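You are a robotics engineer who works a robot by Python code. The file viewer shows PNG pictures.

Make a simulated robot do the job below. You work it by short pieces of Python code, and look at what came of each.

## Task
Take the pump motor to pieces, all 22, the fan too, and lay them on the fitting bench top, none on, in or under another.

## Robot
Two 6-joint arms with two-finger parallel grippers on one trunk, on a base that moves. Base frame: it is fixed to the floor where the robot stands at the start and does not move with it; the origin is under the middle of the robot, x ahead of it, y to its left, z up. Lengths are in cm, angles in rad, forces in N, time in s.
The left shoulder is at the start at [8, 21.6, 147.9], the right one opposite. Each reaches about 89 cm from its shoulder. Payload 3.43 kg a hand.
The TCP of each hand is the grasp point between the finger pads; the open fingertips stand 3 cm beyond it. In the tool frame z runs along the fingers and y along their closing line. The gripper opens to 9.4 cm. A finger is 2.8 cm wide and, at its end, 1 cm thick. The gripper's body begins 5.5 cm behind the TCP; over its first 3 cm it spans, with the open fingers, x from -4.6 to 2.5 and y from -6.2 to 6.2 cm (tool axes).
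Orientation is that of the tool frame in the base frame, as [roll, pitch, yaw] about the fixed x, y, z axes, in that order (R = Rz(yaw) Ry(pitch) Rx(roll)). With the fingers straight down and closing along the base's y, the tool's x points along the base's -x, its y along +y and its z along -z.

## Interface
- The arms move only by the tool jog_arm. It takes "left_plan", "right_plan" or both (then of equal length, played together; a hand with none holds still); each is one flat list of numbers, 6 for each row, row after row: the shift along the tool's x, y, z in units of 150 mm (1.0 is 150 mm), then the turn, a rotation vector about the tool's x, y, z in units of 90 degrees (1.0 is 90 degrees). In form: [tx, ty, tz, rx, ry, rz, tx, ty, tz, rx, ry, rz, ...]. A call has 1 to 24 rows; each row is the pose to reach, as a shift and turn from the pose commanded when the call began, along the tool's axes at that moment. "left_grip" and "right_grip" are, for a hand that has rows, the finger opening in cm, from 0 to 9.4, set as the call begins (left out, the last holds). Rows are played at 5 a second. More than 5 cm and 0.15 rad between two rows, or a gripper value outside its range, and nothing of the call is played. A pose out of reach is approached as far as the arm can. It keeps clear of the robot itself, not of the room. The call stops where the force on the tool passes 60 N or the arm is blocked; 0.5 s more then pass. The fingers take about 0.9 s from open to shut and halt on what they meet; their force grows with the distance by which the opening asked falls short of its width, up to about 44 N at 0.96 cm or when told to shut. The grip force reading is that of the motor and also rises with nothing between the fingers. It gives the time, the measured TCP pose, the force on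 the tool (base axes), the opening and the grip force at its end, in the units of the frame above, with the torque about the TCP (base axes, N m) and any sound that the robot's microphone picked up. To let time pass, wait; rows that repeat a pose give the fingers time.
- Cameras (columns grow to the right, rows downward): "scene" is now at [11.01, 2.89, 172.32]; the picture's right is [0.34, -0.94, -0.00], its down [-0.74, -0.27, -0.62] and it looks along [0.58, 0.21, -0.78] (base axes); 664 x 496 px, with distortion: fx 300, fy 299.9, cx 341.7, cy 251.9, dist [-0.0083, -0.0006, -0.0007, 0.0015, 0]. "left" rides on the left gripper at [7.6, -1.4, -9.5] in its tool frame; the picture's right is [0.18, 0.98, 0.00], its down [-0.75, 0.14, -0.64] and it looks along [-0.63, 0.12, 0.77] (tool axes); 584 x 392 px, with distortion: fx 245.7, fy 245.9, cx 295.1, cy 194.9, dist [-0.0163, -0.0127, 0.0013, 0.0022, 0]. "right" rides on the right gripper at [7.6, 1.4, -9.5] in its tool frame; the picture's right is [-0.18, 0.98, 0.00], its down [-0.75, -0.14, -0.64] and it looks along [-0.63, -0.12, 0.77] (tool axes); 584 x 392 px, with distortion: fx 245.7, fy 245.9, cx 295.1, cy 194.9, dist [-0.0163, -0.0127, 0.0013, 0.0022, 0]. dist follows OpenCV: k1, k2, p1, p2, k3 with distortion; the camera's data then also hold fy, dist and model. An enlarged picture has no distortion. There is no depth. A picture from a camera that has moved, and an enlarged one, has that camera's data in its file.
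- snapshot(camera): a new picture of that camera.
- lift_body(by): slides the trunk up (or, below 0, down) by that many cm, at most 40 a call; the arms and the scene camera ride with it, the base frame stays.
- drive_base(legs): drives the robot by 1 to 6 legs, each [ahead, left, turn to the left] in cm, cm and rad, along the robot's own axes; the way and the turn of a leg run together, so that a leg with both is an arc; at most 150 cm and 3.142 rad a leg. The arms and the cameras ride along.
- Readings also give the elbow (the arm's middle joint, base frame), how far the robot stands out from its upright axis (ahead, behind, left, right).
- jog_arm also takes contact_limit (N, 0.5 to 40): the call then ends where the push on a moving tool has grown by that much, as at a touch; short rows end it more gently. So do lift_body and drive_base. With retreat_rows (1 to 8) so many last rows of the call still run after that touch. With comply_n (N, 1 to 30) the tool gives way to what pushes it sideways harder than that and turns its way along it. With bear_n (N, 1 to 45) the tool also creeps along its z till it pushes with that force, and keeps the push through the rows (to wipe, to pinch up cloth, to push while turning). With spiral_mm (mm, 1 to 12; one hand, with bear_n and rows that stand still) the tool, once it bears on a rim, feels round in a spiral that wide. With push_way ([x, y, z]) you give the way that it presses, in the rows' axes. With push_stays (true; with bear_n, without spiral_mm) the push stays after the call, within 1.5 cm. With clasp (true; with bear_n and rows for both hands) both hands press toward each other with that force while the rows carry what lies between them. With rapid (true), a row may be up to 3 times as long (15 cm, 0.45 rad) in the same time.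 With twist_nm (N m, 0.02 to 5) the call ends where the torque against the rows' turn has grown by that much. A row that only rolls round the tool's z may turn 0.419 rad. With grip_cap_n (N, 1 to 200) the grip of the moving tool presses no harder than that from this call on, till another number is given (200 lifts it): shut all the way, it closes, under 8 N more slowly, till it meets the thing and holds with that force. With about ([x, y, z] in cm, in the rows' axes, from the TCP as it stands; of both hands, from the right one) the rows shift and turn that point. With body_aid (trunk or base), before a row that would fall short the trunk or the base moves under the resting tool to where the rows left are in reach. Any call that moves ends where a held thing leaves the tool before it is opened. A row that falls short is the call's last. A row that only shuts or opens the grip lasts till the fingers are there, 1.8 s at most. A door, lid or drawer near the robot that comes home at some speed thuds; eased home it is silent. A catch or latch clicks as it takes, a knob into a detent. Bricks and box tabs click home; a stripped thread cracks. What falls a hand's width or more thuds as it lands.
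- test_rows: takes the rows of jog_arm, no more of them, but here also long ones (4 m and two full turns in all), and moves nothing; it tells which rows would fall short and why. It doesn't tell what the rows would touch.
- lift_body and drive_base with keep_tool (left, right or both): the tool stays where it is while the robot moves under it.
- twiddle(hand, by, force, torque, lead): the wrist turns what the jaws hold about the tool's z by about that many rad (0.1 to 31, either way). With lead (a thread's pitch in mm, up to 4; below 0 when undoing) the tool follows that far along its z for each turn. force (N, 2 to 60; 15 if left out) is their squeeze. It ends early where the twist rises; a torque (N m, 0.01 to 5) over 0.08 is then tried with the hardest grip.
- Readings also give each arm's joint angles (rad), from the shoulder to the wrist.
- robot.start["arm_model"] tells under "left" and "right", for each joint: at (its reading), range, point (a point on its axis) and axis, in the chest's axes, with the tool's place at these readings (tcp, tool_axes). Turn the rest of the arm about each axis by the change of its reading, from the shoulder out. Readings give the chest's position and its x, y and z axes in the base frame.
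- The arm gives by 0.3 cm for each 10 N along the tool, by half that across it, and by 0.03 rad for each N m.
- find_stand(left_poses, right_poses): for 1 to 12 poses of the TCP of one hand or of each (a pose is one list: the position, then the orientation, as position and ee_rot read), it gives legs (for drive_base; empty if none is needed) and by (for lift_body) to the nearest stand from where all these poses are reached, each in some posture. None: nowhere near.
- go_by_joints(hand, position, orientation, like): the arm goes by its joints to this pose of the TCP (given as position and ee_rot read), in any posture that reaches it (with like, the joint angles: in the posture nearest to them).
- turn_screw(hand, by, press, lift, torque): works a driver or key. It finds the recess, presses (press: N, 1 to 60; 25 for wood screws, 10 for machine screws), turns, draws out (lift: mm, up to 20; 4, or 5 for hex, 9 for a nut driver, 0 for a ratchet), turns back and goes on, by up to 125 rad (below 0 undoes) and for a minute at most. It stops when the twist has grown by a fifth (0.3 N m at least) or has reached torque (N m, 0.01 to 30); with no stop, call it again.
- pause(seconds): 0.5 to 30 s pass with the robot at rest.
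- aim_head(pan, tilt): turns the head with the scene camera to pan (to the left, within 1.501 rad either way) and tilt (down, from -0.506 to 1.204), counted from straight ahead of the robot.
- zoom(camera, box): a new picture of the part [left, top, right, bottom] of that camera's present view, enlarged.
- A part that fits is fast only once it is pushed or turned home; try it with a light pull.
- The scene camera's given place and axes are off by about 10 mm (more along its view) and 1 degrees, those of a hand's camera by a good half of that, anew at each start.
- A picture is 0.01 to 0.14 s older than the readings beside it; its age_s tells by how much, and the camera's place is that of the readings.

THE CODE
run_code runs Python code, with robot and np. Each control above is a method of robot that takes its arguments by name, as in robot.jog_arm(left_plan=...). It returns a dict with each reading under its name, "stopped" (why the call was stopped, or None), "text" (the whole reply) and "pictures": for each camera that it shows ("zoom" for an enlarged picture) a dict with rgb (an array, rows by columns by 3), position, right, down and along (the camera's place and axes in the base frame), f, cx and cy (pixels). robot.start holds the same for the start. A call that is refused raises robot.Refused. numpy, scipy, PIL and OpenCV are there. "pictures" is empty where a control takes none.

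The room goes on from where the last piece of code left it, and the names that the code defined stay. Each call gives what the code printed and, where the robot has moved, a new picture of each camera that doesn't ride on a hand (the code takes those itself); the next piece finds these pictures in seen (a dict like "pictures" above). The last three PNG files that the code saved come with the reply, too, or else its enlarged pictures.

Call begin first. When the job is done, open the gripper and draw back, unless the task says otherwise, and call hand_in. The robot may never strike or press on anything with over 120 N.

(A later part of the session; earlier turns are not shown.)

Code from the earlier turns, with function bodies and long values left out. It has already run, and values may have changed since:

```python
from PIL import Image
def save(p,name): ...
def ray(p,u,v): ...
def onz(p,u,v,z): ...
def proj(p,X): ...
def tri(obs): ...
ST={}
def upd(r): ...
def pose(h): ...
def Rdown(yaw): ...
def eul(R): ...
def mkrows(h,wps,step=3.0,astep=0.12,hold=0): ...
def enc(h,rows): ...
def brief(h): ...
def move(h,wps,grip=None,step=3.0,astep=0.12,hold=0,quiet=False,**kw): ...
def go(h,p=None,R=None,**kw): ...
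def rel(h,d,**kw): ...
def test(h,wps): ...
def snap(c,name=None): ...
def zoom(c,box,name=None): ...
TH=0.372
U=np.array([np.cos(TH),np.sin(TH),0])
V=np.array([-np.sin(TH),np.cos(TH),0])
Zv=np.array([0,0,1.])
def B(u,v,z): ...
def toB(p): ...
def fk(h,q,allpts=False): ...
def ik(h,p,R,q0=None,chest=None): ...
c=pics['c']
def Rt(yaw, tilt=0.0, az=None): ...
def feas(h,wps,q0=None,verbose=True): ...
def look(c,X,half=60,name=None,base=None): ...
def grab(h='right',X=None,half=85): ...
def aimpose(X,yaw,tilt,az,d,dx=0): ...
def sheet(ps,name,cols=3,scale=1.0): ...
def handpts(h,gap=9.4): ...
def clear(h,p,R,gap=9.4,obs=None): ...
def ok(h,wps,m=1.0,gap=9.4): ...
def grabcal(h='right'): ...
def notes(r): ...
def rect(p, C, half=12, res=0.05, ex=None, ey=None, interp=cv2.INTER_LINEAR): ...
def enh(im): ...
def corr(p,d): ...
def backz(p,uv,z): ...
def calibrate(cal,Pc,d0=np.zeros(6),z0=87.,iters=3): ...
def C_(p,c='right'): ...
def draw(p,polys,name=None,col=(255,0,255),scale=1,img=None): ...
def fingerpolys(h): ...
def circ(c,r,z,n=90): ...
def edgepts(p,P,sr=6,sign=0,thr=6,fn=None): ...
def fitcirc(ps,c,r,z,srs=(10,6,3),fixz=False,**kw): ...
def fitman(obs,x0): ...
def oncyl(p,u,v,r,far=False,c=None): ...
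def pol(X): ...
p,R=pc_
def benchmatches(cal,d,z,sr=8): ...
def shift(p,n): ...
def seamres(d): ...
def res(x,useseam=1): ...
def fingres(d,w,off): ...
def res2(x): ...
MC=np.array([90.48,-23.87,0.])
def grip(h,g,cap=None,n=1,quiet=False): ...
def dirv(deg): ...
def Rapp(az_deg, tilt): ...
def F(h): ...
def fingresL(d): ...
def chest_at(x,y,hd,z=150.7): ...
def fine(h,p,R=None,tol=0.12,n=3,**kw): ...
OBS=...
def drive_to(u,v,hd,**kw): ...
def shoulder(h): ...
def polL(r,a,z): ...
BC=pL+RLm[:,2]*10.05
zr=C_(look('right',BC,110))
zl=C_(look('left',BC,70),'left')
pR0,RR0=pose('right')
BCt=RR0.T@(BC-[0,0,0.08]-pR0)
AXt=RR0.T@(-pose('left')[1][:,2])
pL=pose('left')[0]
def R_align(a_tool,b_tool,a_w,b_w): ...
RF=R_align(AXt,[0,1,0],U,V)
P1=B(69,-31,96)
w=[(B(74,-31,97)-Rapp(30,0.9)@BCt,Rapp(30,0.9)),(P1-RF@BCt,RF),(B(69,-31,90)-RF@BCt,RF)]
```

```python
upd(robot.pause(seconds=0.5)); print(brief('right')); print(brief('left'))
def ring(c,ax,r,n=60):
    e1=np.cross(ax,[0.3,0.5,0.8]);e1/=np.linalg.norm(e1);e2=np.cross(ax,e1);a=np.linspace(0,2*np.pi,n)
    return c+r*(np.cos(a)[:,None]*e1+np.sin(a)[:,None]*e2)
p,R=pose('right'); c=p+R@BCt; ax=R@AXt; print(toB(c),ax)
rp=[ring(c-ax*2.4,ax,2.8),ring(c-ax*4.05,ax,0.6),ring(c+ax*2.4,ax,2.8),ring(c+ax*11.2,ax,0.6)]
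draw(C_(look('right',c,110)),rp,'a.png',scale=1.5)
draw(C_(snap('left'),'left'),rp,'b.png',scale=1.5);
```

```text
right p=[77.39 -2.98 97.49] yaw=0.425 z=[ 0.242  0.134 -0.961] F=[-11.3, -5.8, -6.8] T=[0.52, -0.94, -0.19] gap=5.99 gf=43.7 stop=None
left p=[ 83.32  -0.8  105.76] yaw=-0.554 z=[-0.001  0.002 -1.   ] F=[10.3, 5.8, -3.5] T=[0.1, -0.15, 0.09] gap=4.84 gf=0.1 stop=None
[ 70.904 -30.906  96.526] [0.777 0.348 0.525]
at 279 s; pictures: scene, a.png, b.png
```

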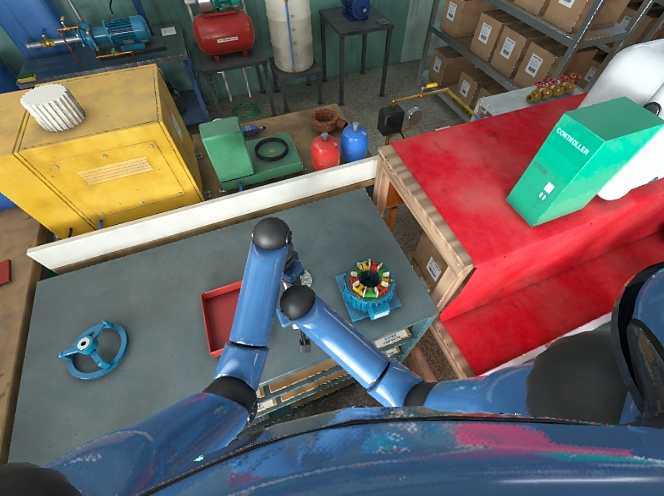

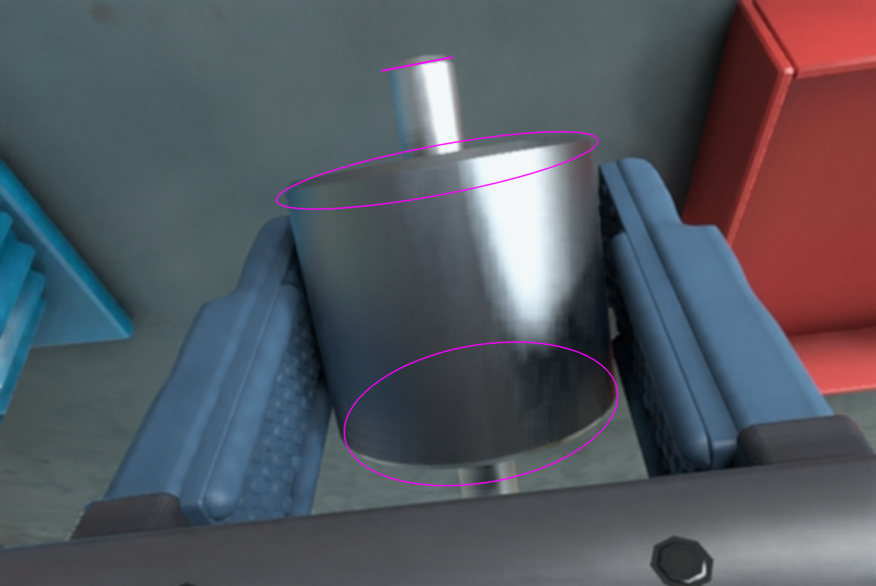

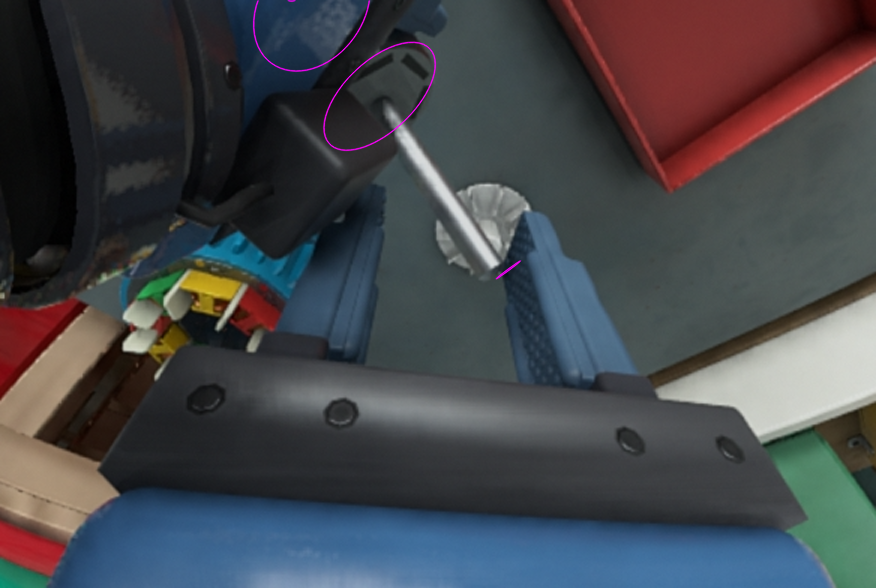

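```python
rel('right',[-3.5,-1.8,-2.0],step=0.7); print(brief('left'))
def need(h,wps,m=1.0,gap=9.4):
    if not ok(h,wps,m,gap): raise RuntimeError('path rejected')
    return wps
_move=move
def move(h,wps,grip=None,step=3.0,astep=0.12,hold=0,quiet=False,**kw):
    rows=mkrows(h,wps,step,astep,hold)
    while rows:
        ch,rows=rows[:24],rows[24:]
        a={h+'_plan':enc(h,ch)}
        if grip is not None: a[h+'_grip']=float(grip)
        r=upd(robot.jog_arm(**a,**kw))
        n=notes(r)
        n2=[x for x in n if 'changed by as much as was asked' not in x]
        if n2: print('  !',n2)
        if any('would meet' in x for x in n): raise RuntimeError('self contact avoided')
        if r['stopped']: break
    if not quiet: print(brief(h))
    return r
def brief(h):
    p,R=pose(h); s=ST.get('stopped')
    s='' if not s else (' TOUCH' if 'as much as was asked' in s else ' STOP:'+s)
    return f"{h} p={np.round(p,2)} yaw={np.arctan2(-R[1,0],-R[0,0]):.3f} z={R[:,2]} F={ST[h+'_contact_force']} T={ST[h+'_ft_torque']} gap={ST[h+'_finger_gap']} gf={ST[h+'_grip_force']}{s}"
pL=pose('left')[0]
w=[(pL+dirv(70)*7,None),(B(80,-8,104),Rdown(-0.2)),(B(72,8,103),Rdown(0.3))]
move('left',need('left',w,gap=5),step=2); print(brief('right'))
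```

```text
right p=[73.99 -4.71 95.46] yaw=0.430 z=[ 0.217  0.123 -0.968] F=[-0.7, -0.1, -9.1] T=[-0.06, 0.04, -0.05] gap=5.99 gf=43.8 stop=None
left p=[ 82.98  -0.93 105.8 ] yaw=-0.556 z=[-0.008 -0.003 -1.   ] F=[-0.5, -0.4, 0.2] T=[0.0, -0.02, -0.05] gap=4.99 gf=0.0 stop=None
left p=[ 64.15  33.68 102.61] yaw=0.301 z=[ 0.008  0.006 -1.   ] F=[-0.8, -0.3, -0.6] T=[-0.01, 0.02, -0.03] gap=4.99 gf=0.0
right p=[74.   -4.72 95.46] yaw=0.430 z=[ 0.217  0.123 -0.968] F=[-0.2, -0.3, -9.6] T=[-0.03, 0.03, -0.02] gap=5.99 gf=44.3
at 286 s; pictures: scene
```

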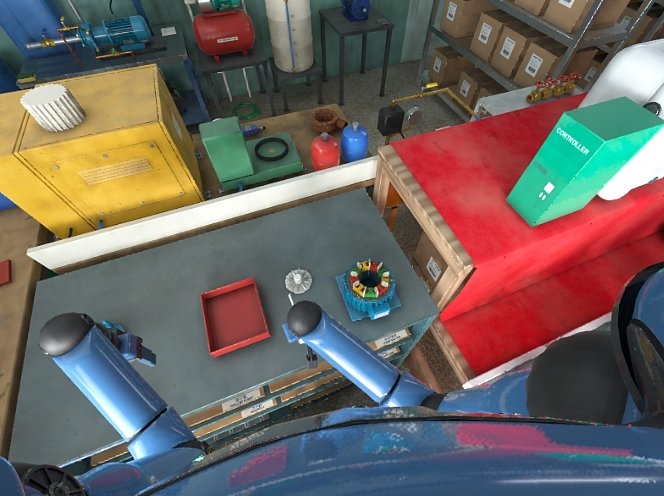

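```python
w=[(B(69,-31,94)-RF@BCt,RF),(B(69,-31,90)-RF@BCt,RF)]
move('right',need('right',w,gap=6),step=1.5,astep=0.07)
w=[(B(68,-4,97),Rapp(-69,0.7))]
move('left',need('left',w),step=2.5,grip=9.4)
p,R=pose('right'); c=p+R@BCt; ax=R@AXt; print(toB(c),ax)
rp=[ring(c-ax*2.4,ax,2.8),ring(c-ax*4.05,ax,0.6),ring(c+ax*2.4,ax,2.8),ring(c+ax*11.2,ax,0.6)]
draw(C_(look('right',c,110)),rp,'a.png',scale=1.5)
zl=C_(look('left',c+ax*3,55),'left')
Image.fromarray(draw(zl,rp,scale=2)[::-1,::-1]).save('b.png')
```

```text
right p=[76.2  -3.59 90.78] yaw=0.367 z=[-0.249 -0.097 -0.964] F=[0.8, 0.6, -8.8] T=[-0.04, -0.01, 0.01] gap=5.99 gf=43.6
left p=[64.94 20.84 97.16] yaw=-1.206 z=[ 0.23  -0.603 -0.764] F=[-0.1, 0.8, 0.3] T=[0.01, -0.03, 0.03] gap=9.39 gf=0.2
[ 69.037 -31.068  90.036] [0.932 0.361 0.001]
at 292 s; pictures: scene, a.png, b.png
```

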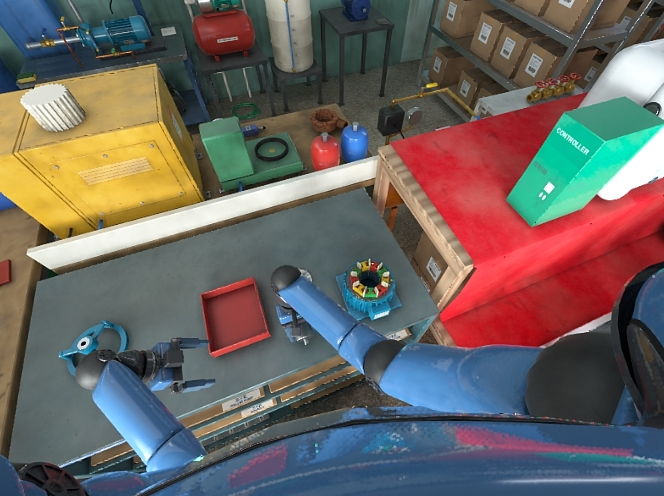

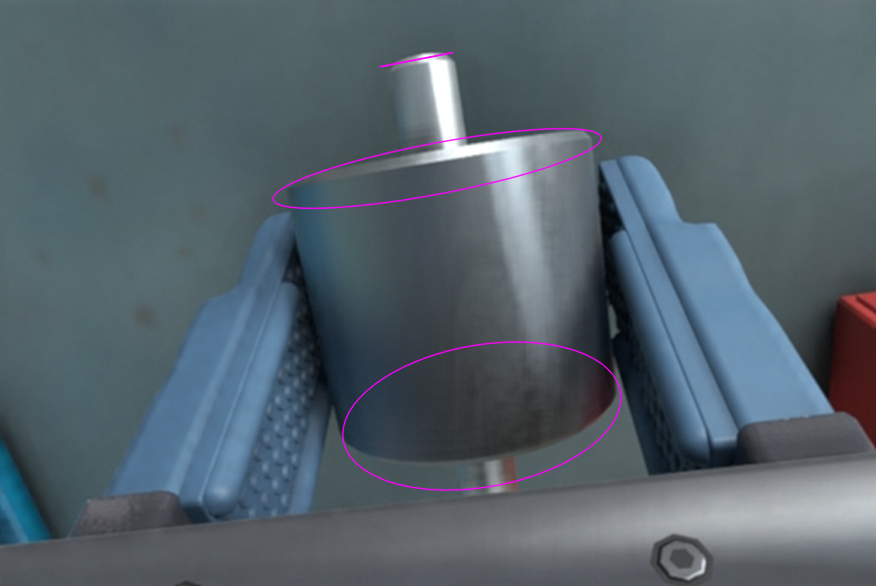

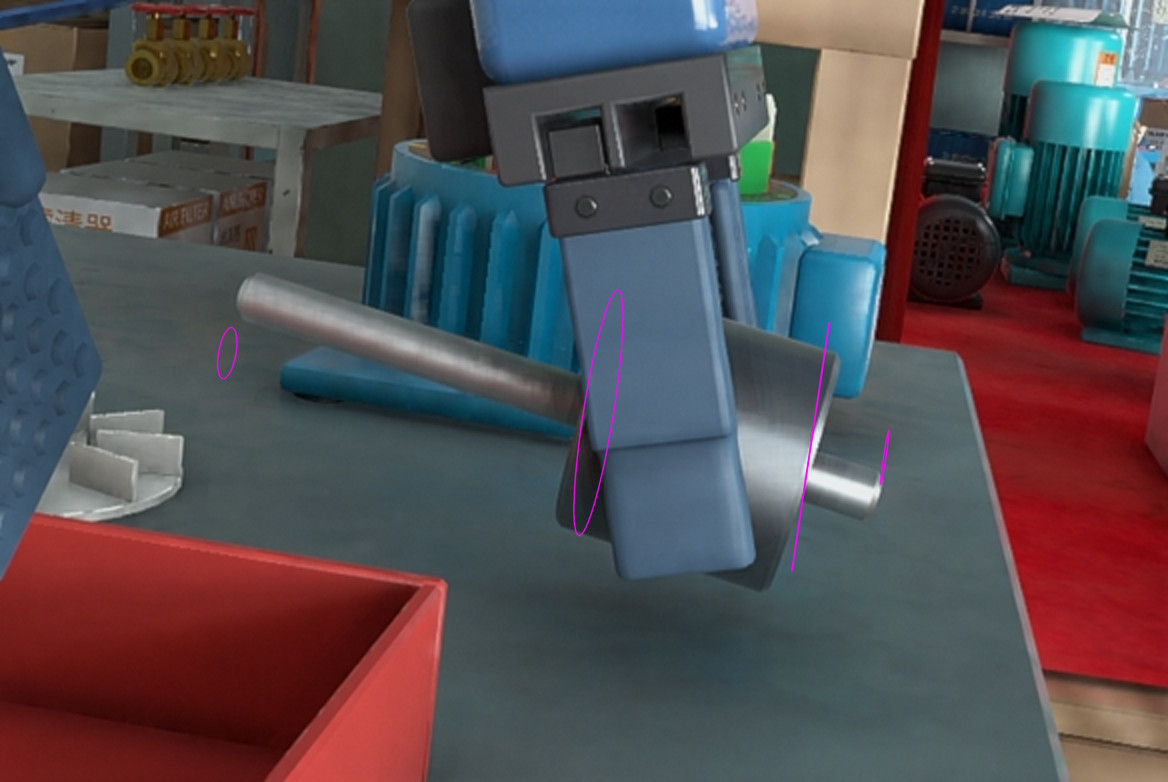

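```python
def onplane(p,u,v,X0,n):
    o,d=ray(p,u,v); return o+d*((X0-o)@n)/(d@n)
def unflip(u,v,sc,W=584,H=391): return (W*sc-1-u+0.5)/sc-0.5,(H*sc-1-v+0.5)/sc-0.5
e1=onplane(zl,*unflip(243,297,2),p,R[:,1]); e2=onplane(zl,*unflip(874,496,2),p,R[:,1])
print(toB(e1),toB(e2),np.linalg.norm(e1-e2))
ax=(e1-e2)/np.linalg.norm(e1-e2); c=e2+ax*4.1
AXt=R.T@ax; BCt=R.T@(c-p); print(AXt,BCt)
RF=R_align(AXt,[0,1,0],U,V); print(RF[:,2])
w=[(B(69,-31,89)-RF@BCt,RF)]
move('right',need('right',w,gap=6,m=0.5),step=1,astep=0.05)
r=rel('right',[0,0,-1.8],contact_limit=7,step=0.2)
p,R=pose('right'); c=p+R@BCt; ax=R@AXt; print(toB(c),ax)
rp=[ring(c-ax*2.4,ax,2.8),ring(c-ax*4.05,ax,0.6),ring(c+ax*2.4,ax,2.8),ring(c+ax*11.2,ax,0.6)]
zl=C_(look('left',c+ax*3,55),'left')
Image.fromarray(draw(zl,rp,scale=2)[::-1,::-1]).save('b.png')
```

```text
[ 79.977 -31.106  91.407] [ 65.077 -31.035  89.12 ] 15.074326982227628
[-0.912 -0.    -0.411] [0.204 0.    1.154]
[-0.383 -0.149 -0.912]
right p=[76.2  -3.54 90.03] yaw=0.380 z=[-0.382 -0.148 -0.912] F=[0.6, -0.3, -9.3] T=[-0.01, -0.01, 0.01] gap=5.99 gf=43.8
right p=[76.2  -3.49 88.71] yaw=0.379 z=[-0.384 -0.147 -0.911] F=[-0.2, -0.1, -9.2] T=[-0.02, 0.0, -0.01] gap=5.99 gf=44.2 TOUCH
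[ 69.059 -30.946  87.742] [ 0.93   0.367 -0.001]
at 296 s; pictures: scene, b.png
```

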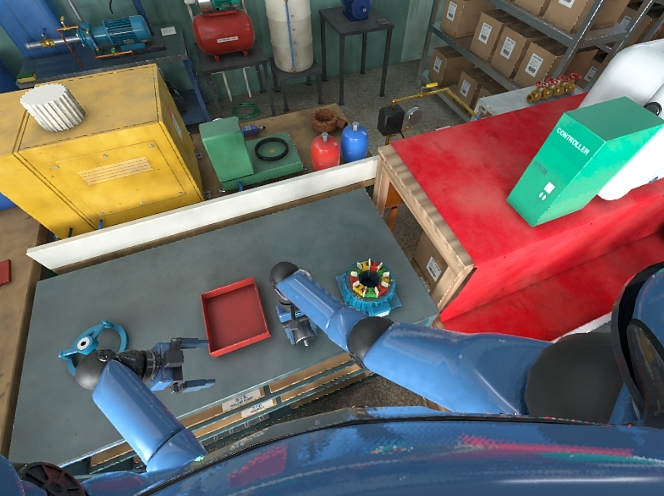

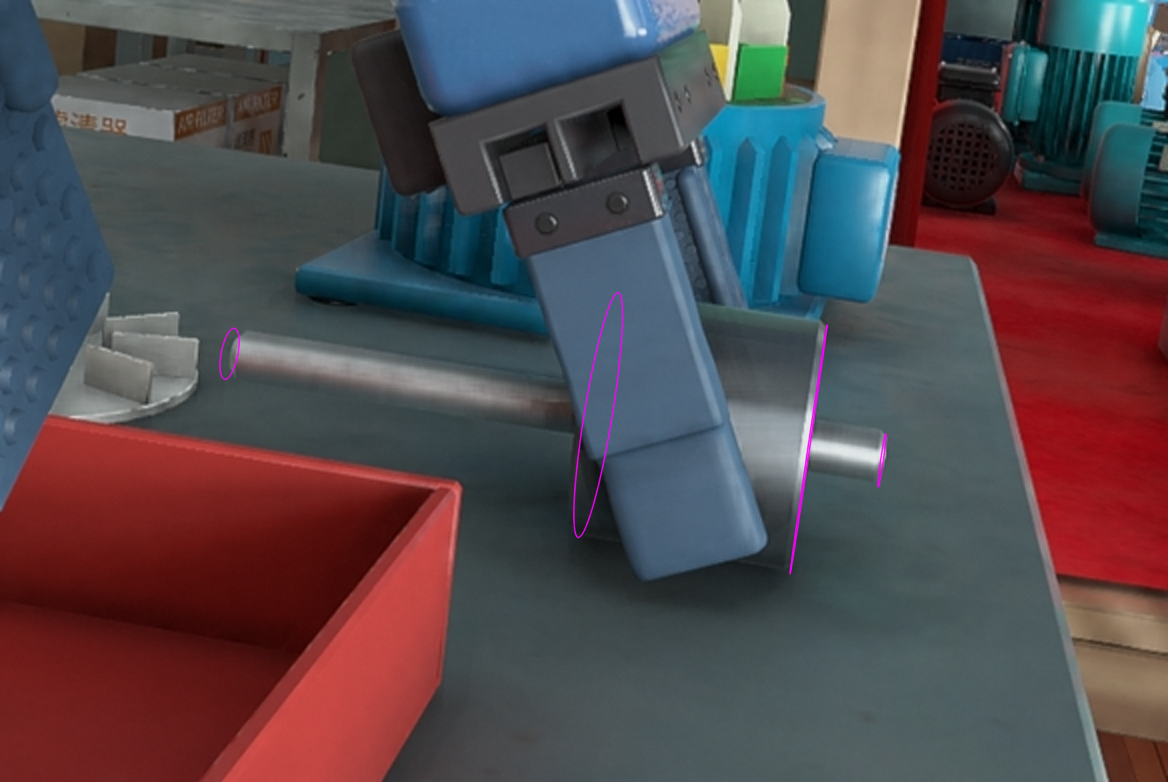

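```python
def unload(h,target=-0.8,stepz=0.1,n=8):
    for i in range(n):
        if F(h)[2]>target: break
        rel(h,[0,0,-stepz],hold=2,quiet=True)
    print(brief(h))
unload('right',-1.5)
grip('right',0,cap=8,n=2); grip('right',0,cap=3,n=2); grip('right',7.0,cap=200)
i1=look('right',c,110); upd(robot.pause(seconds=3)); i2=look('right',c,110)
grip('right',8.5); upd(robot.pause(seconds=4)); i3=look('right',c,110)
sheet([i1,i2,i3],'a.png')
```

```text
right p=[76.15 -3.51 88.71] yaw=0.379 z=[-0.388 -0.146 -0.91 ] F=[-0.6, -0.6, 1.5] T=[0.03, 0.02, 0.04] gap=5.99 gf=43.8
right p=[76.15 -3.5  88.71] yaw=0.380 z=[-0.385 -0.149 -0.911] F=[-0.7, -3.7, 2.0] T=[-0.05, -0.06, -0.02] gap=6.02 gf=10.2
right p=[76.15 -3.5  88.71] yaw=0.380 z=[-0.385 -0.149 -0.911] F=[-0.9, -1.2, 1.9] T=[-0.02, 0.01, -0.02] gap=6.02 gf=5.4
right p=[76.15 -3.48 88.77] yaw=0.380 z=[-0.385 -0.149 -0.911] F=[-0.9, 0.3, 0.0] T=[0.0, 0.0, -0.04] gap=7.03 gf=0.0
right p=[76.17 -3.49 88.75] yaw=0.380 z=[-0.385 -0.149 -0.911] F=[-0.1, -0.2, -0.4] T=[0.03, -0.01, 0.02] gap=8.52 gf=0.0
at 308 s; pictures: scene, a.png
```

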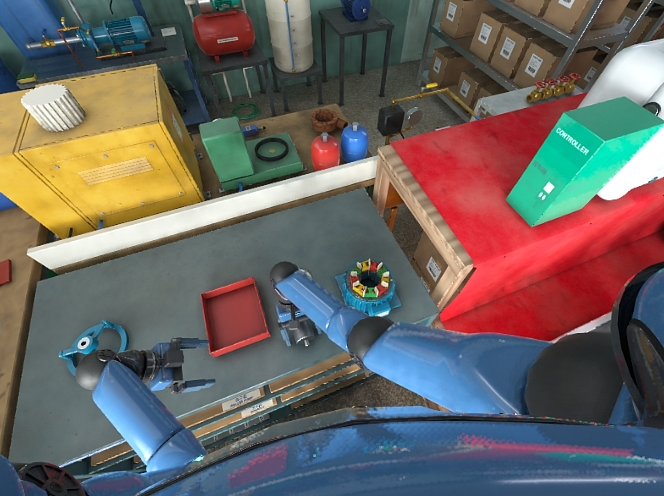

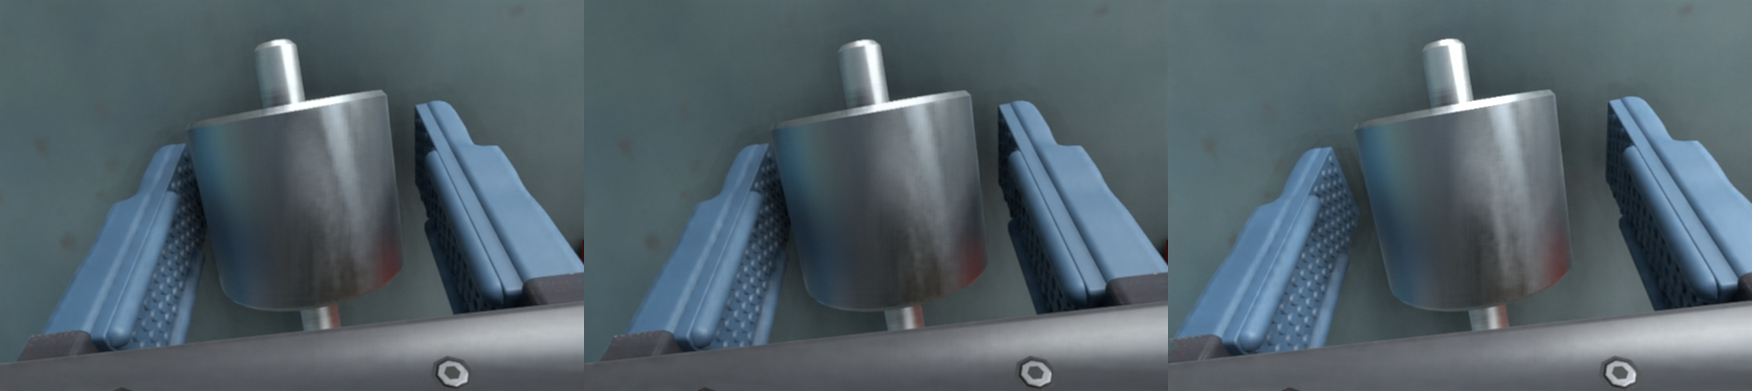

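```python
p,R=pose('right')
w=[(p+[0,0,7],None),(B(62,-40,99),Rdown(TH)),(B(54,-52,99),Rdown(TH))]
move('right',need('right',w,m=0.1,gap=8.5),step=2)
w=[(B(68,-15,97),Rdown(TH-0.5)),(B(69,-31.3,95),Rdown(TH))]
move('left',need('left',w),step=2.5,grip=9.4)
c=B(69.1,-31.3,87.85); ax=U
rp=[ring(c-ax*2.4,ax,2.8),ring(c-ax*4.05,ax,0.6),ring(c+ax*2.4,ax,2.8),ring(c+ax*11.0,ax,0.6)]
draw(C_(look('left',c,110),'left'),rp,'a.png',scale=1.5);
```

```text
right p=[ 69.25 -28.83  98.55] yaw=0.368 z=[ 0.001 -0.001 -1.   ] F=[0.2, -0.7, -0.3] T=[0.03, -0.01, -0.01] gap=8.52 gf=0.0
left p=[75.76 -4.13 94.82] yaw=0.372 z=[ 0. -0. -1.] F=[-0.2, -0.9, -0.1] T=[0.03, 0.04, -0.01] gap=9.39 gf=0.1
at 317 s; pictures: scene, a.png
```

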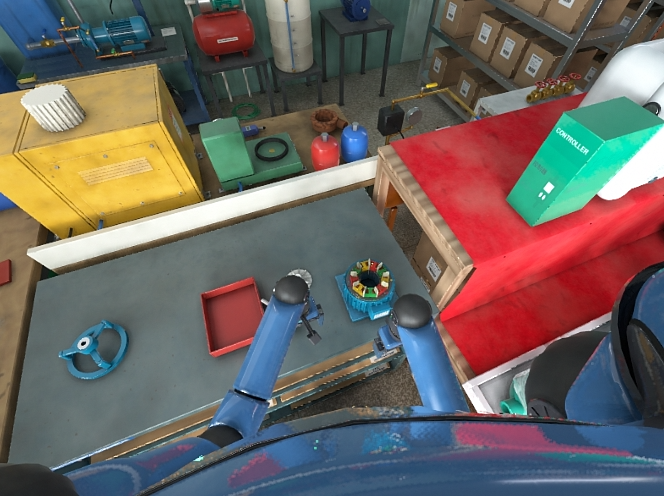

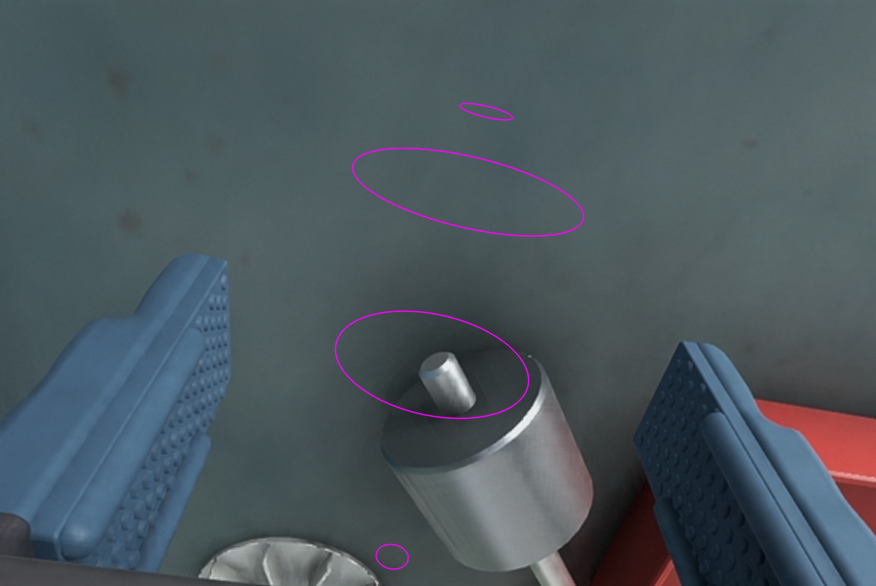

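```python
a1=C_(snap('left'),'left'); s1=look('scene',B(76,-29,87),45)
upd(robot.pause(seconds=3))
a2=C_(snap('left'),'left'); s2=look('scene',B(76,-29,87),45)
print(brief('left'))
sheet([a1,a2],'a.png',cols=2,scale=1.5); sheet([s1,s2],'b.png',cols=2)
```

```text
left p=[75.76 -4.11 94.82] yaw=0.372 z=[ 0. -0. -1.] F=[-0.5, 0.3, 0.2] T=[0.0, -0.02, 0.0] gap=9.39 gf=0.1
at 320 s; pictures: scene, a.png, b.png
```

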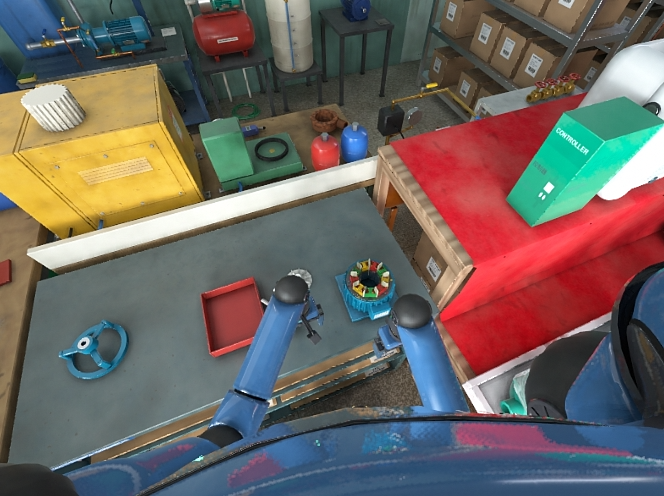

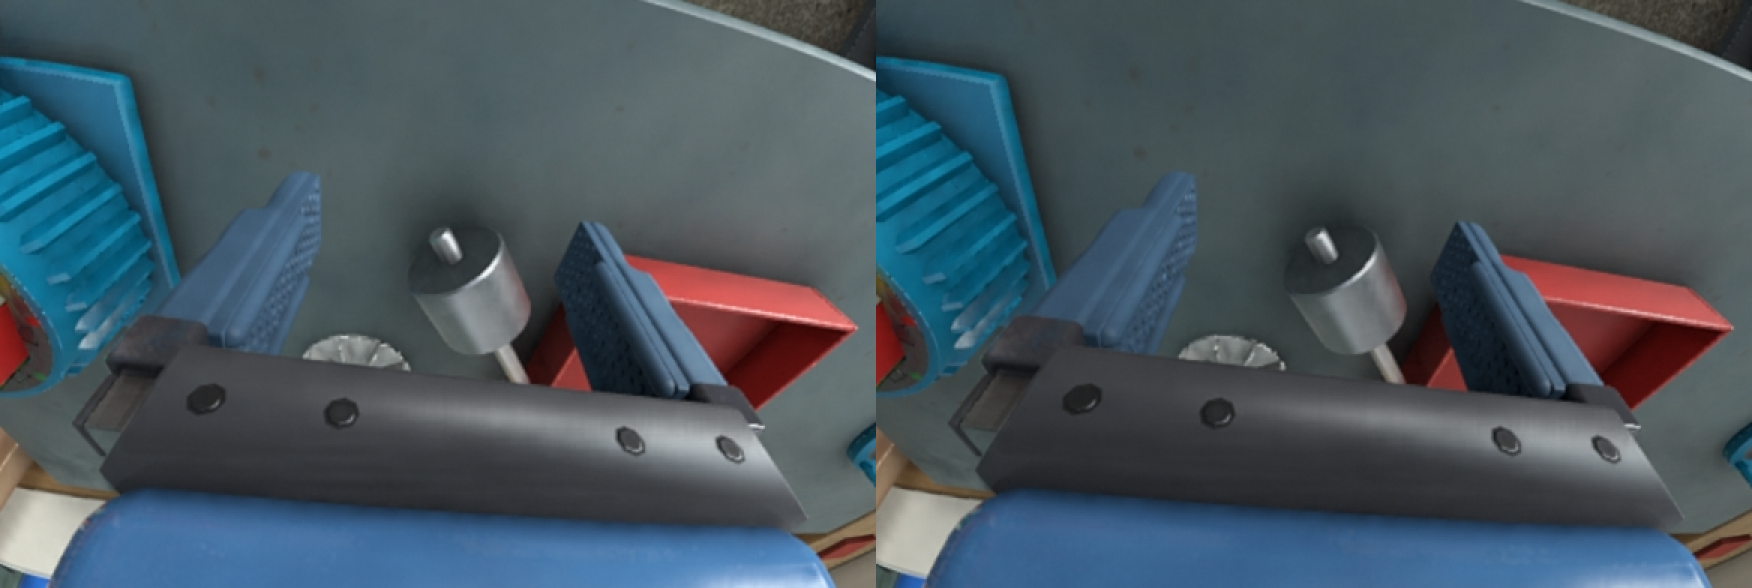

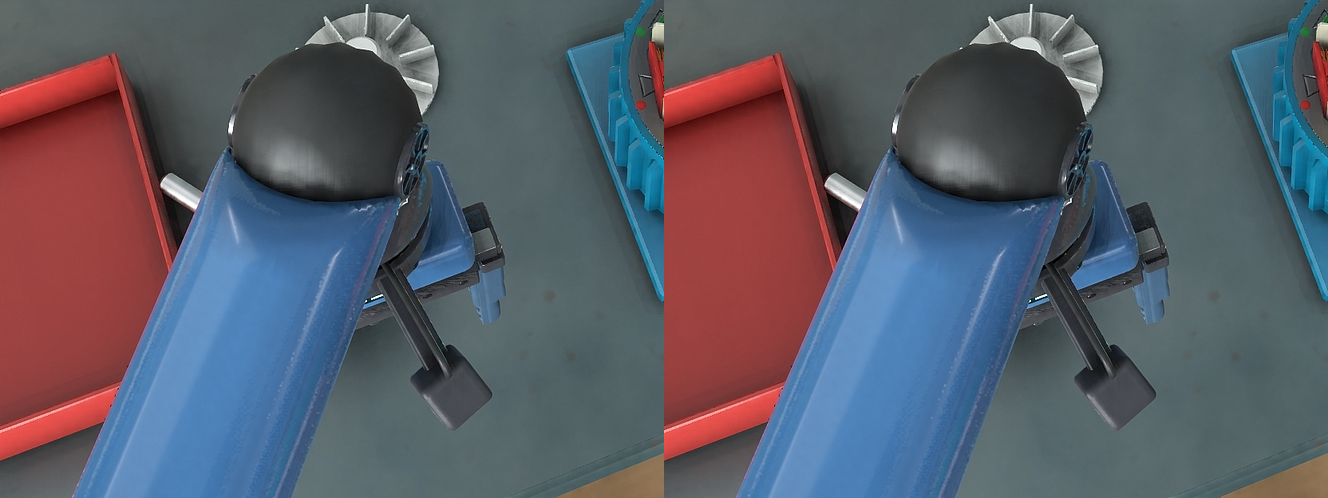

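```python
w=[(B(70,-31,99),Rdown(TH)),(B(77,-29,100),Rdown(TH+0.55))]
move('left',need('left',w),step=2)
a1=C_(snap('left'),'left')
tray=[B(u,v,88.3) for u,v in [(73.2,-21.9),(73.1,-4.8),(93.6,-4.8),(93.6,-21.9),(73.2,-21.9)]]
draw(a1,[tray,circ(B(87.5,-35,0),4.5,85.3),circ(MC,8.0,92.8)],'a.png',scale=2.5);
```

```text
left p=[ 82.43   0.95 100.05] yaw=0.924 z=[-0.004 -0.002 -1.   ] F=[0.6, -0.1, -0.5] T=[-0.02, -0.01, -0.01] gap=9.39 gf=0.2
code16:10: RuntimeWarning: invalid value encountered in cast
  else: cv2.polylines(im,[np.round(uv*16).astype(np.int32)],False,col,1,cv2.LINE_AA,4)
at 323 s; pictures: scene, a.png
```

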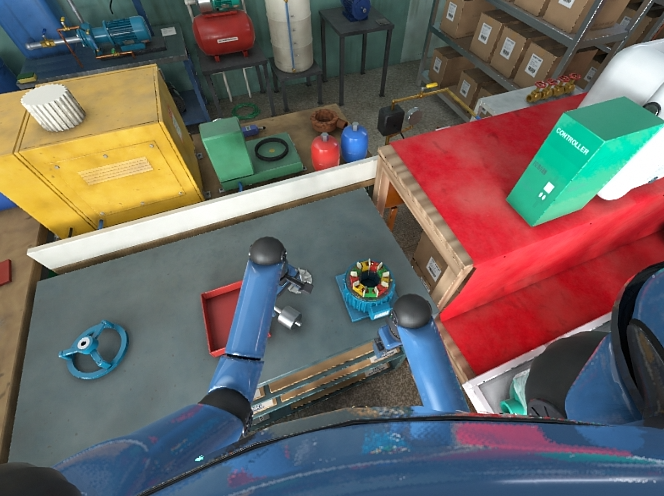

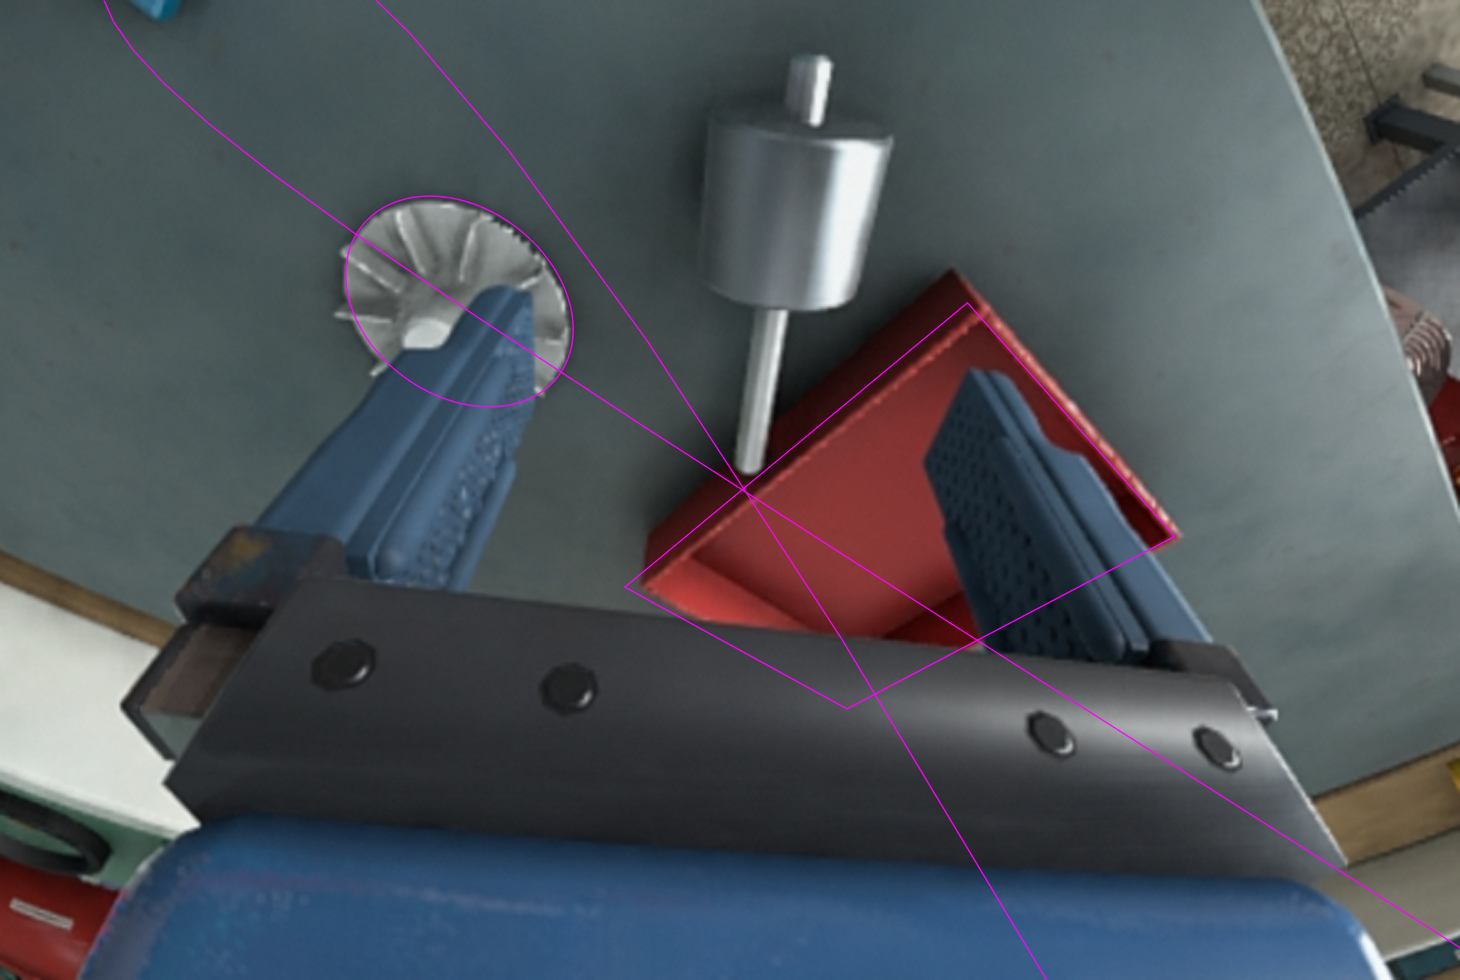

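```python
e2=onz(a1,812/2.5,60/2.5,87.85); e1=onz(a1,750/2.5,468/2.5,87.85); print(toB(e1),toB(e2),np.linalg.norm(e1-e2))
ax=(e1-e2)/np.linalg.norm(e1-e2); c=(e1+e2)/2-ax*(7.55-4.1); yawR=np.arctan2(ax[1],ax[0]); print(toB(c),yawR)
G=c+ax*0.4
fine('left',G*[1,1,0]+[0,0,95],Rdown(yawR),grip=8.0)
rp=[ring(c-ax*2.4,ax,2.8),ring(c-ax*4.05,ax,0.6),ring(c+ax*2.4,ax,2.8),ring(c+ax*11.0,ax,0.6)]
draw(C_(look('left',c,110),'left'),rp,'a.png',scale=1.5);
print('outer finger corners',[toB(G+ax*sx*1.4+np.cross(Zv,ax)*(4+1.7)) for sx in(-1,1)])
```

```text
[ 83.998 -22.136  87.85 ] [ 72.027 -31.032  87.85 ] 14.914267195929515
[ 75.243 -28.642  87.85 ] 1.0110516027658443
left p=[80.67  1.07 95.07] yaw=1.012 z=[ 0.     0.003 -1.   ] F=[0.0, -0.3, 0.5] T=[-0.01, 0.04, 0.01] gap=7.99 gf=0.1
outer finger corners [array([ 71.041, -24.663,  87.85 ]), array([ 73.288, -22.993,  87.85 ])]
at 324 s; pictures: scene, a.png
```

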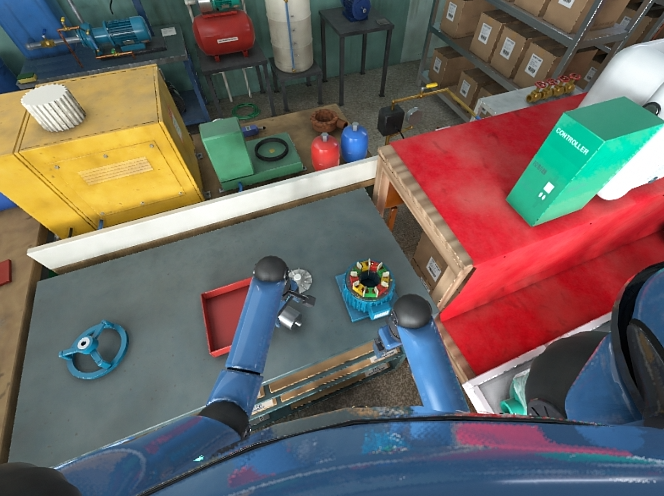

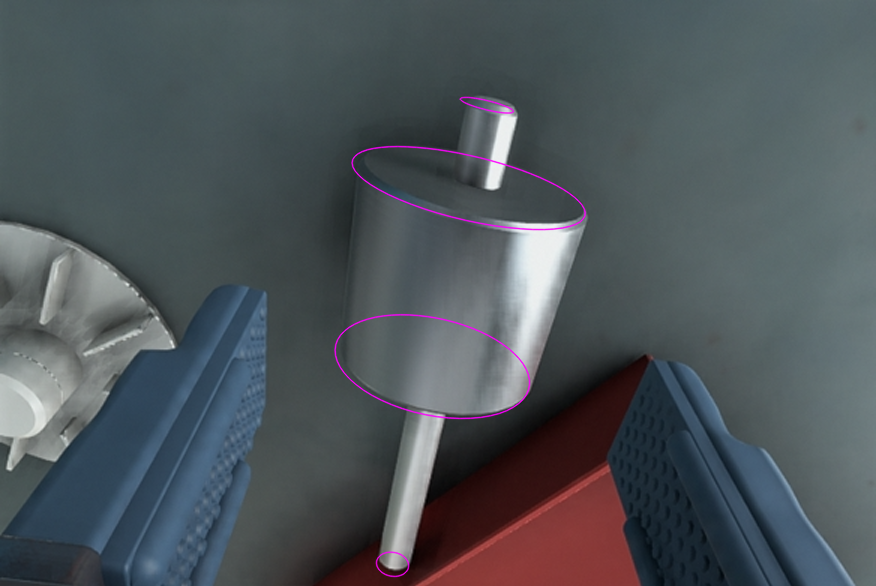

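```python
grip('left',7.2)
r=fine('left',G*[1,1,0]+[0,0,89.8],Rdown(yawR),contact_limit=4,step=0.8)
assert not r['stopped']
grip('left',0,cap=200)
assert 5.2<ST['left_finger_gap']<6.1
zg=pose('left')[0][2]
rel('left',[0,0,1.0],step=0.25,hold=2)
rel('left',[0,0,7.5],step=1.2)
RP=B(88,6.5,0)
w=[(B(82,-10,98),Rdown(TH+0.3)),(RP+[0,0,98],Rdown(TH)),(RP+[0,0,zg+1.2],Rdown(TH))]
move('left',need('left',w,gap=5.6),step=2,astep=0.08)
r=rel('left',[0,0,-1.8],contact_limit=7,step=0.2)
upd(robot.aim_head(pan=0.45,tilt=0.95))
look('left',RP+[0,0,87.85],110,'a.png');
```

```text
left p=[80.72  0.96 95.  ] yaw=1.010 z=[-0.001 -0.01  -1.   ] F=[-0.4, 0.4, -0.2] T=[-0.03, -0.03, -0.02] gap=7.19 gf=0.1
left p=[80.8   0.93 89.81] yaw=1.009 z=[-0.001  0.    -1.   ] F=[-0.2, -0.4, -0.9] T=[0.0, 0.03, -0.02] gap=7.19 gf=0.2
left p=[80.75  0.95 89.84] yaw=1.009 z=[-0.001  0.    -1.   ] F=[-0.5, 0.8, 0.6] T=[0.0, 0.01, -0.03] gap=5.57 gf=43.7
left p=[80.88  1.04 91.  ] yaw=1.009 z=[-0.001  0.001 -1.   ] F=[-0.1, 0.1, -10.3] T=[0.06, -0.01, 0.02] gap=5.57 gf=44.4
left p=[80.86  0.92 98.38] yaw=1.009 z=[-0.001  0.001 -1.   ] F=[0.1, 0.4, -9.3] T=[0.0, -0.04, 0.01] gap=5.57 gf=43.9
left p=[79.31 38.23 91.1 ] yaw=0.379 z=[-0.006 -0.005 -1.   ] F=[0.8, 0.0, -9.4] T=[0.03, -0.03, 0.02] gap=5.57 gf=43.6
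left p=[79.54 38.09 89.86] yaw=0.379 z=[-0.006 -0.005 -1.   ] F=[-0.4, -0.7, -5.8] T=[0.0, -0.02, 0.02] gap=5.57 gf=43.8 TOUCH
at 344 s; pictures: scene, a.png
```

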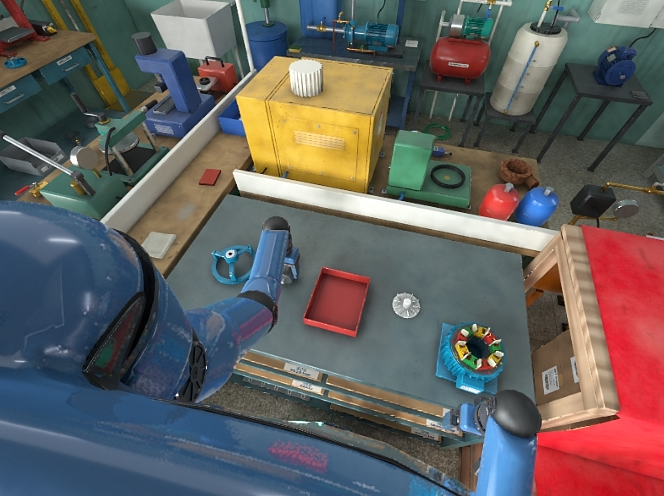

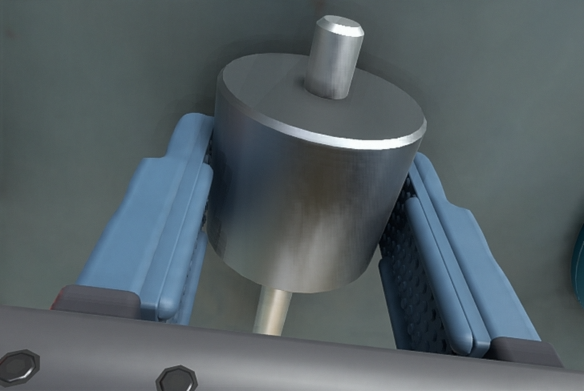

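```python
unload('left',-2.0,0.08)
grip('left',0,cap=8,n=2); grip('left',0,cap=3,n=2); grip('left',6.4,cap=200)
c=RP+[0,0,87.85]-U*0.4; ax=U
rp=[ring(c-ax*2.4,ax,2.8),ring(c+ax*2.4,ax,2.8),ring(c+ax*11.0,ax,0.6)]
ims=[]
def shot(): ims.append(draw(C_(look('left',c,110),'left'),rp))
upd(robot.pause(seconds=2)); shot()
grip('left',9.0); upd(robot.pause(seconds=5)); shot()
rel('left',[0,0,3],step=0.5); upd(robot.pause(seconds=3)); shot()
rel('left',[0,0,3],step=0.5); shot(); upd(robot.pause(seconds=10)); shot()
rel('left',[0,0,3],step=0.5); upd(robot.pause(seconds=15)); shot()
sheet(ims,'a.png')
```

```text
left p=[79.52 38.08 89.86] yaw=0.378 z=[-0.001 -0.001 -1.   ] F=[-0.2, 0.1, -1.7] T=[0.05, -0.18, 0.04] gap=5.57 gf=44.0
left p=[79.52 38.08 89.85] yaw=0.378 z=[ 0.001 -0.    -1.   ] F=[1.3, 1.4, 0.9] T=[0.02, -0.05, -0.04] gap=5.59 gf=10.4
left p=[79.51 38.08 89.85] yaw=0.378 z=[ 0.001 -0.    -1.   ] F=[2.3, 1.6, 0.1] T=[0.05, -0.03, -0.03] gap=5.61 gf=4.1
left p=[79.41 38.01 89.91] yaw=0.378 z=[-0.001 -0.001 -1.   ] F=[0.1, 0.8, 0.0] T=[-0.01, -0.04, 0.01] gap=6.33 gf=0.1
left p=[79.48 38.02 89.94] yaw=0.378 z=[ 0.001 -0.    -1.   ] F=[0.5, 0.2, 0.0] T=[0.01, 0.0, -0.02] gap=8.93 gf=0.1
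left p=[79.4  38.04 92.64] yaw=0.378 z=[ 0.001 -0.    -1.   ] F=[-0.3, 0.5, -0.2] T=[-0.01, 0.0, -0.01] gap=8.93 gf=0.0
left p=[79.3  38.1  95.66] yaw=0.378 z=[-0.001 -0.001 -1.   ] F=[-0.1, -0.6, -0.3] T=[0.01, -0.02, -0.03] gap=8.93 gf=0.1
left p=[79.36 38.08 98.67] yaw=0.378 z=[ 0.001 -0.    -1.   ] F=[0.0, 0.3, 0.1] T=[0.01, 0.02, 0.01] gap=8.93 gf=0.2
at 389 s; pictures: scene, a.png
```

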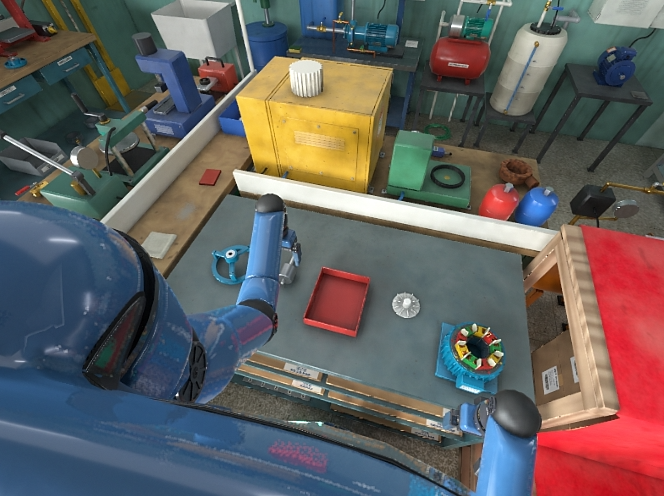

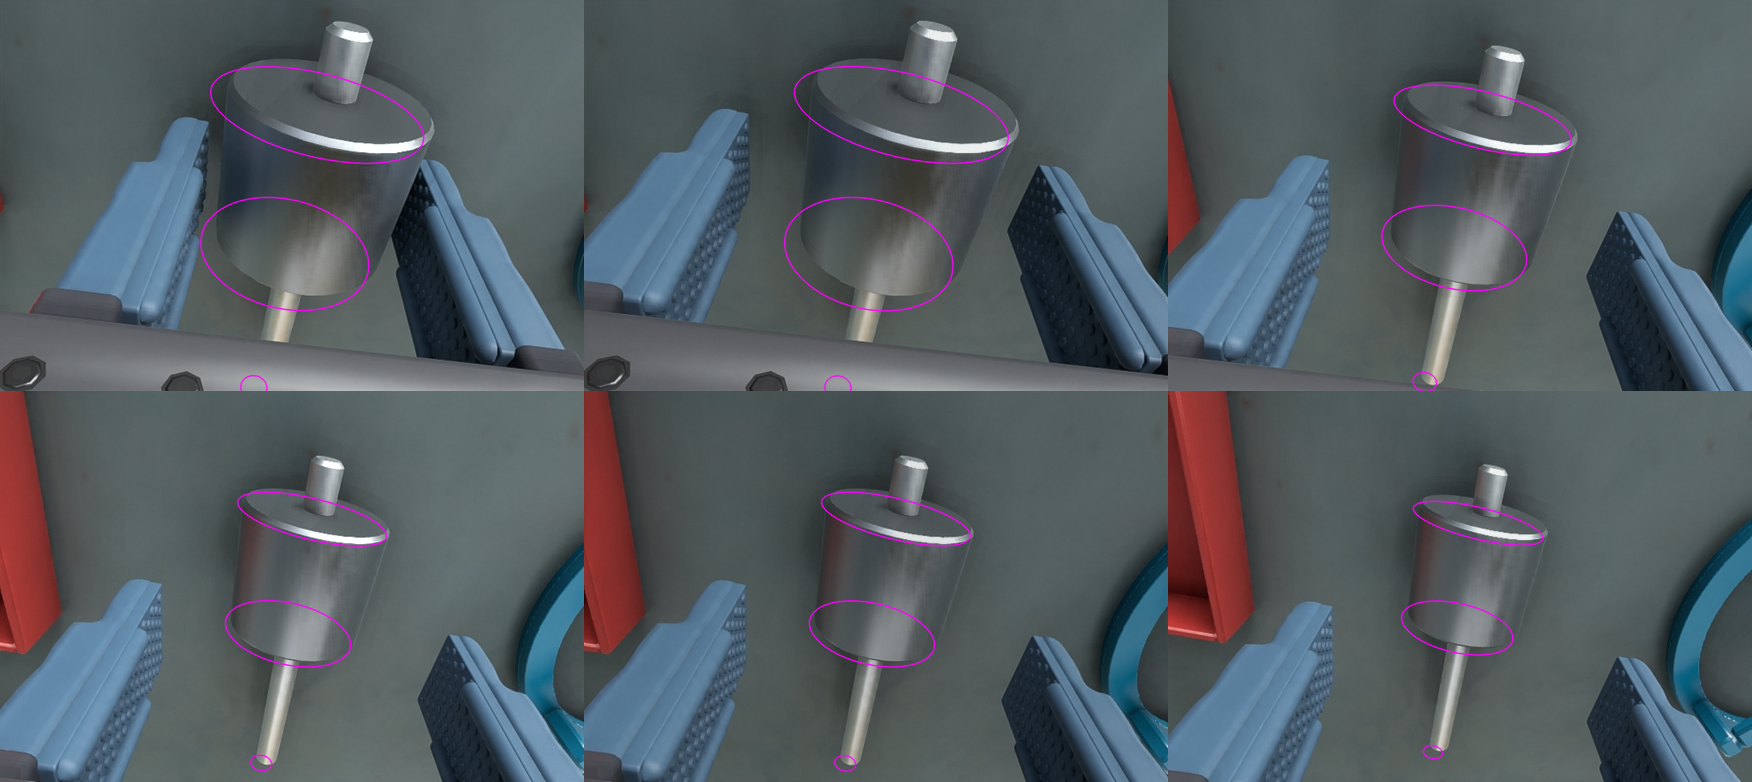

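```python
OBS[2]=('box',(73,94,-22.2,-4.6),89.2)
OBS.append(('box',(83,100,3.5,10),90.8))
rel('left',[0,0,4]); move('left',need('left',[(B(66,8,103),Rdown(TH))]))
rel('right',[0,0,5])
sv=[]
def Rz(a): return Rdown(np.radians(a))
for yawd,back,z in [(20,0,103),(20,-3,103),(-30,-2,103),(-80,-2,103),(70,-2,103)]:
    move('right',need('right',[(MC-dirv(yawd)*back+[0,0,z],Rz(yawd))]),grip=9.4,quiet=True)
    sv.append(C_(look('right',MC+[0,0,94],100)))
sheet(sv,'a.png')
```

```text
left p=[ 79.47  38.04 102.56] yaw=0.378 z=[ 0.001 -0.    -1.   ] F=[-0.1, -0.2, 0.7] T=[-0.02, -0.01, -0.04] gap=8.93 gf=0.1
left p=[ 58.37  31.4  102.93] yaw=0.370 z=[-0.004  0.001 -1.   ] F=[0.4, 0.3, -0.8] T=[-0.02, 0.01, 0.01] gap=8.93 gf=0.1
right p=[ 69.   -28.84 103.59] yaw=0.368 z=[ 0.001 -0.001 -1.   ] F=[-0.2, 0.7, -0.6] T=[0.0, 0.02, 0.0] gap=8.52 gf=0.0
at 405 s; pictures: scene, a.png
```

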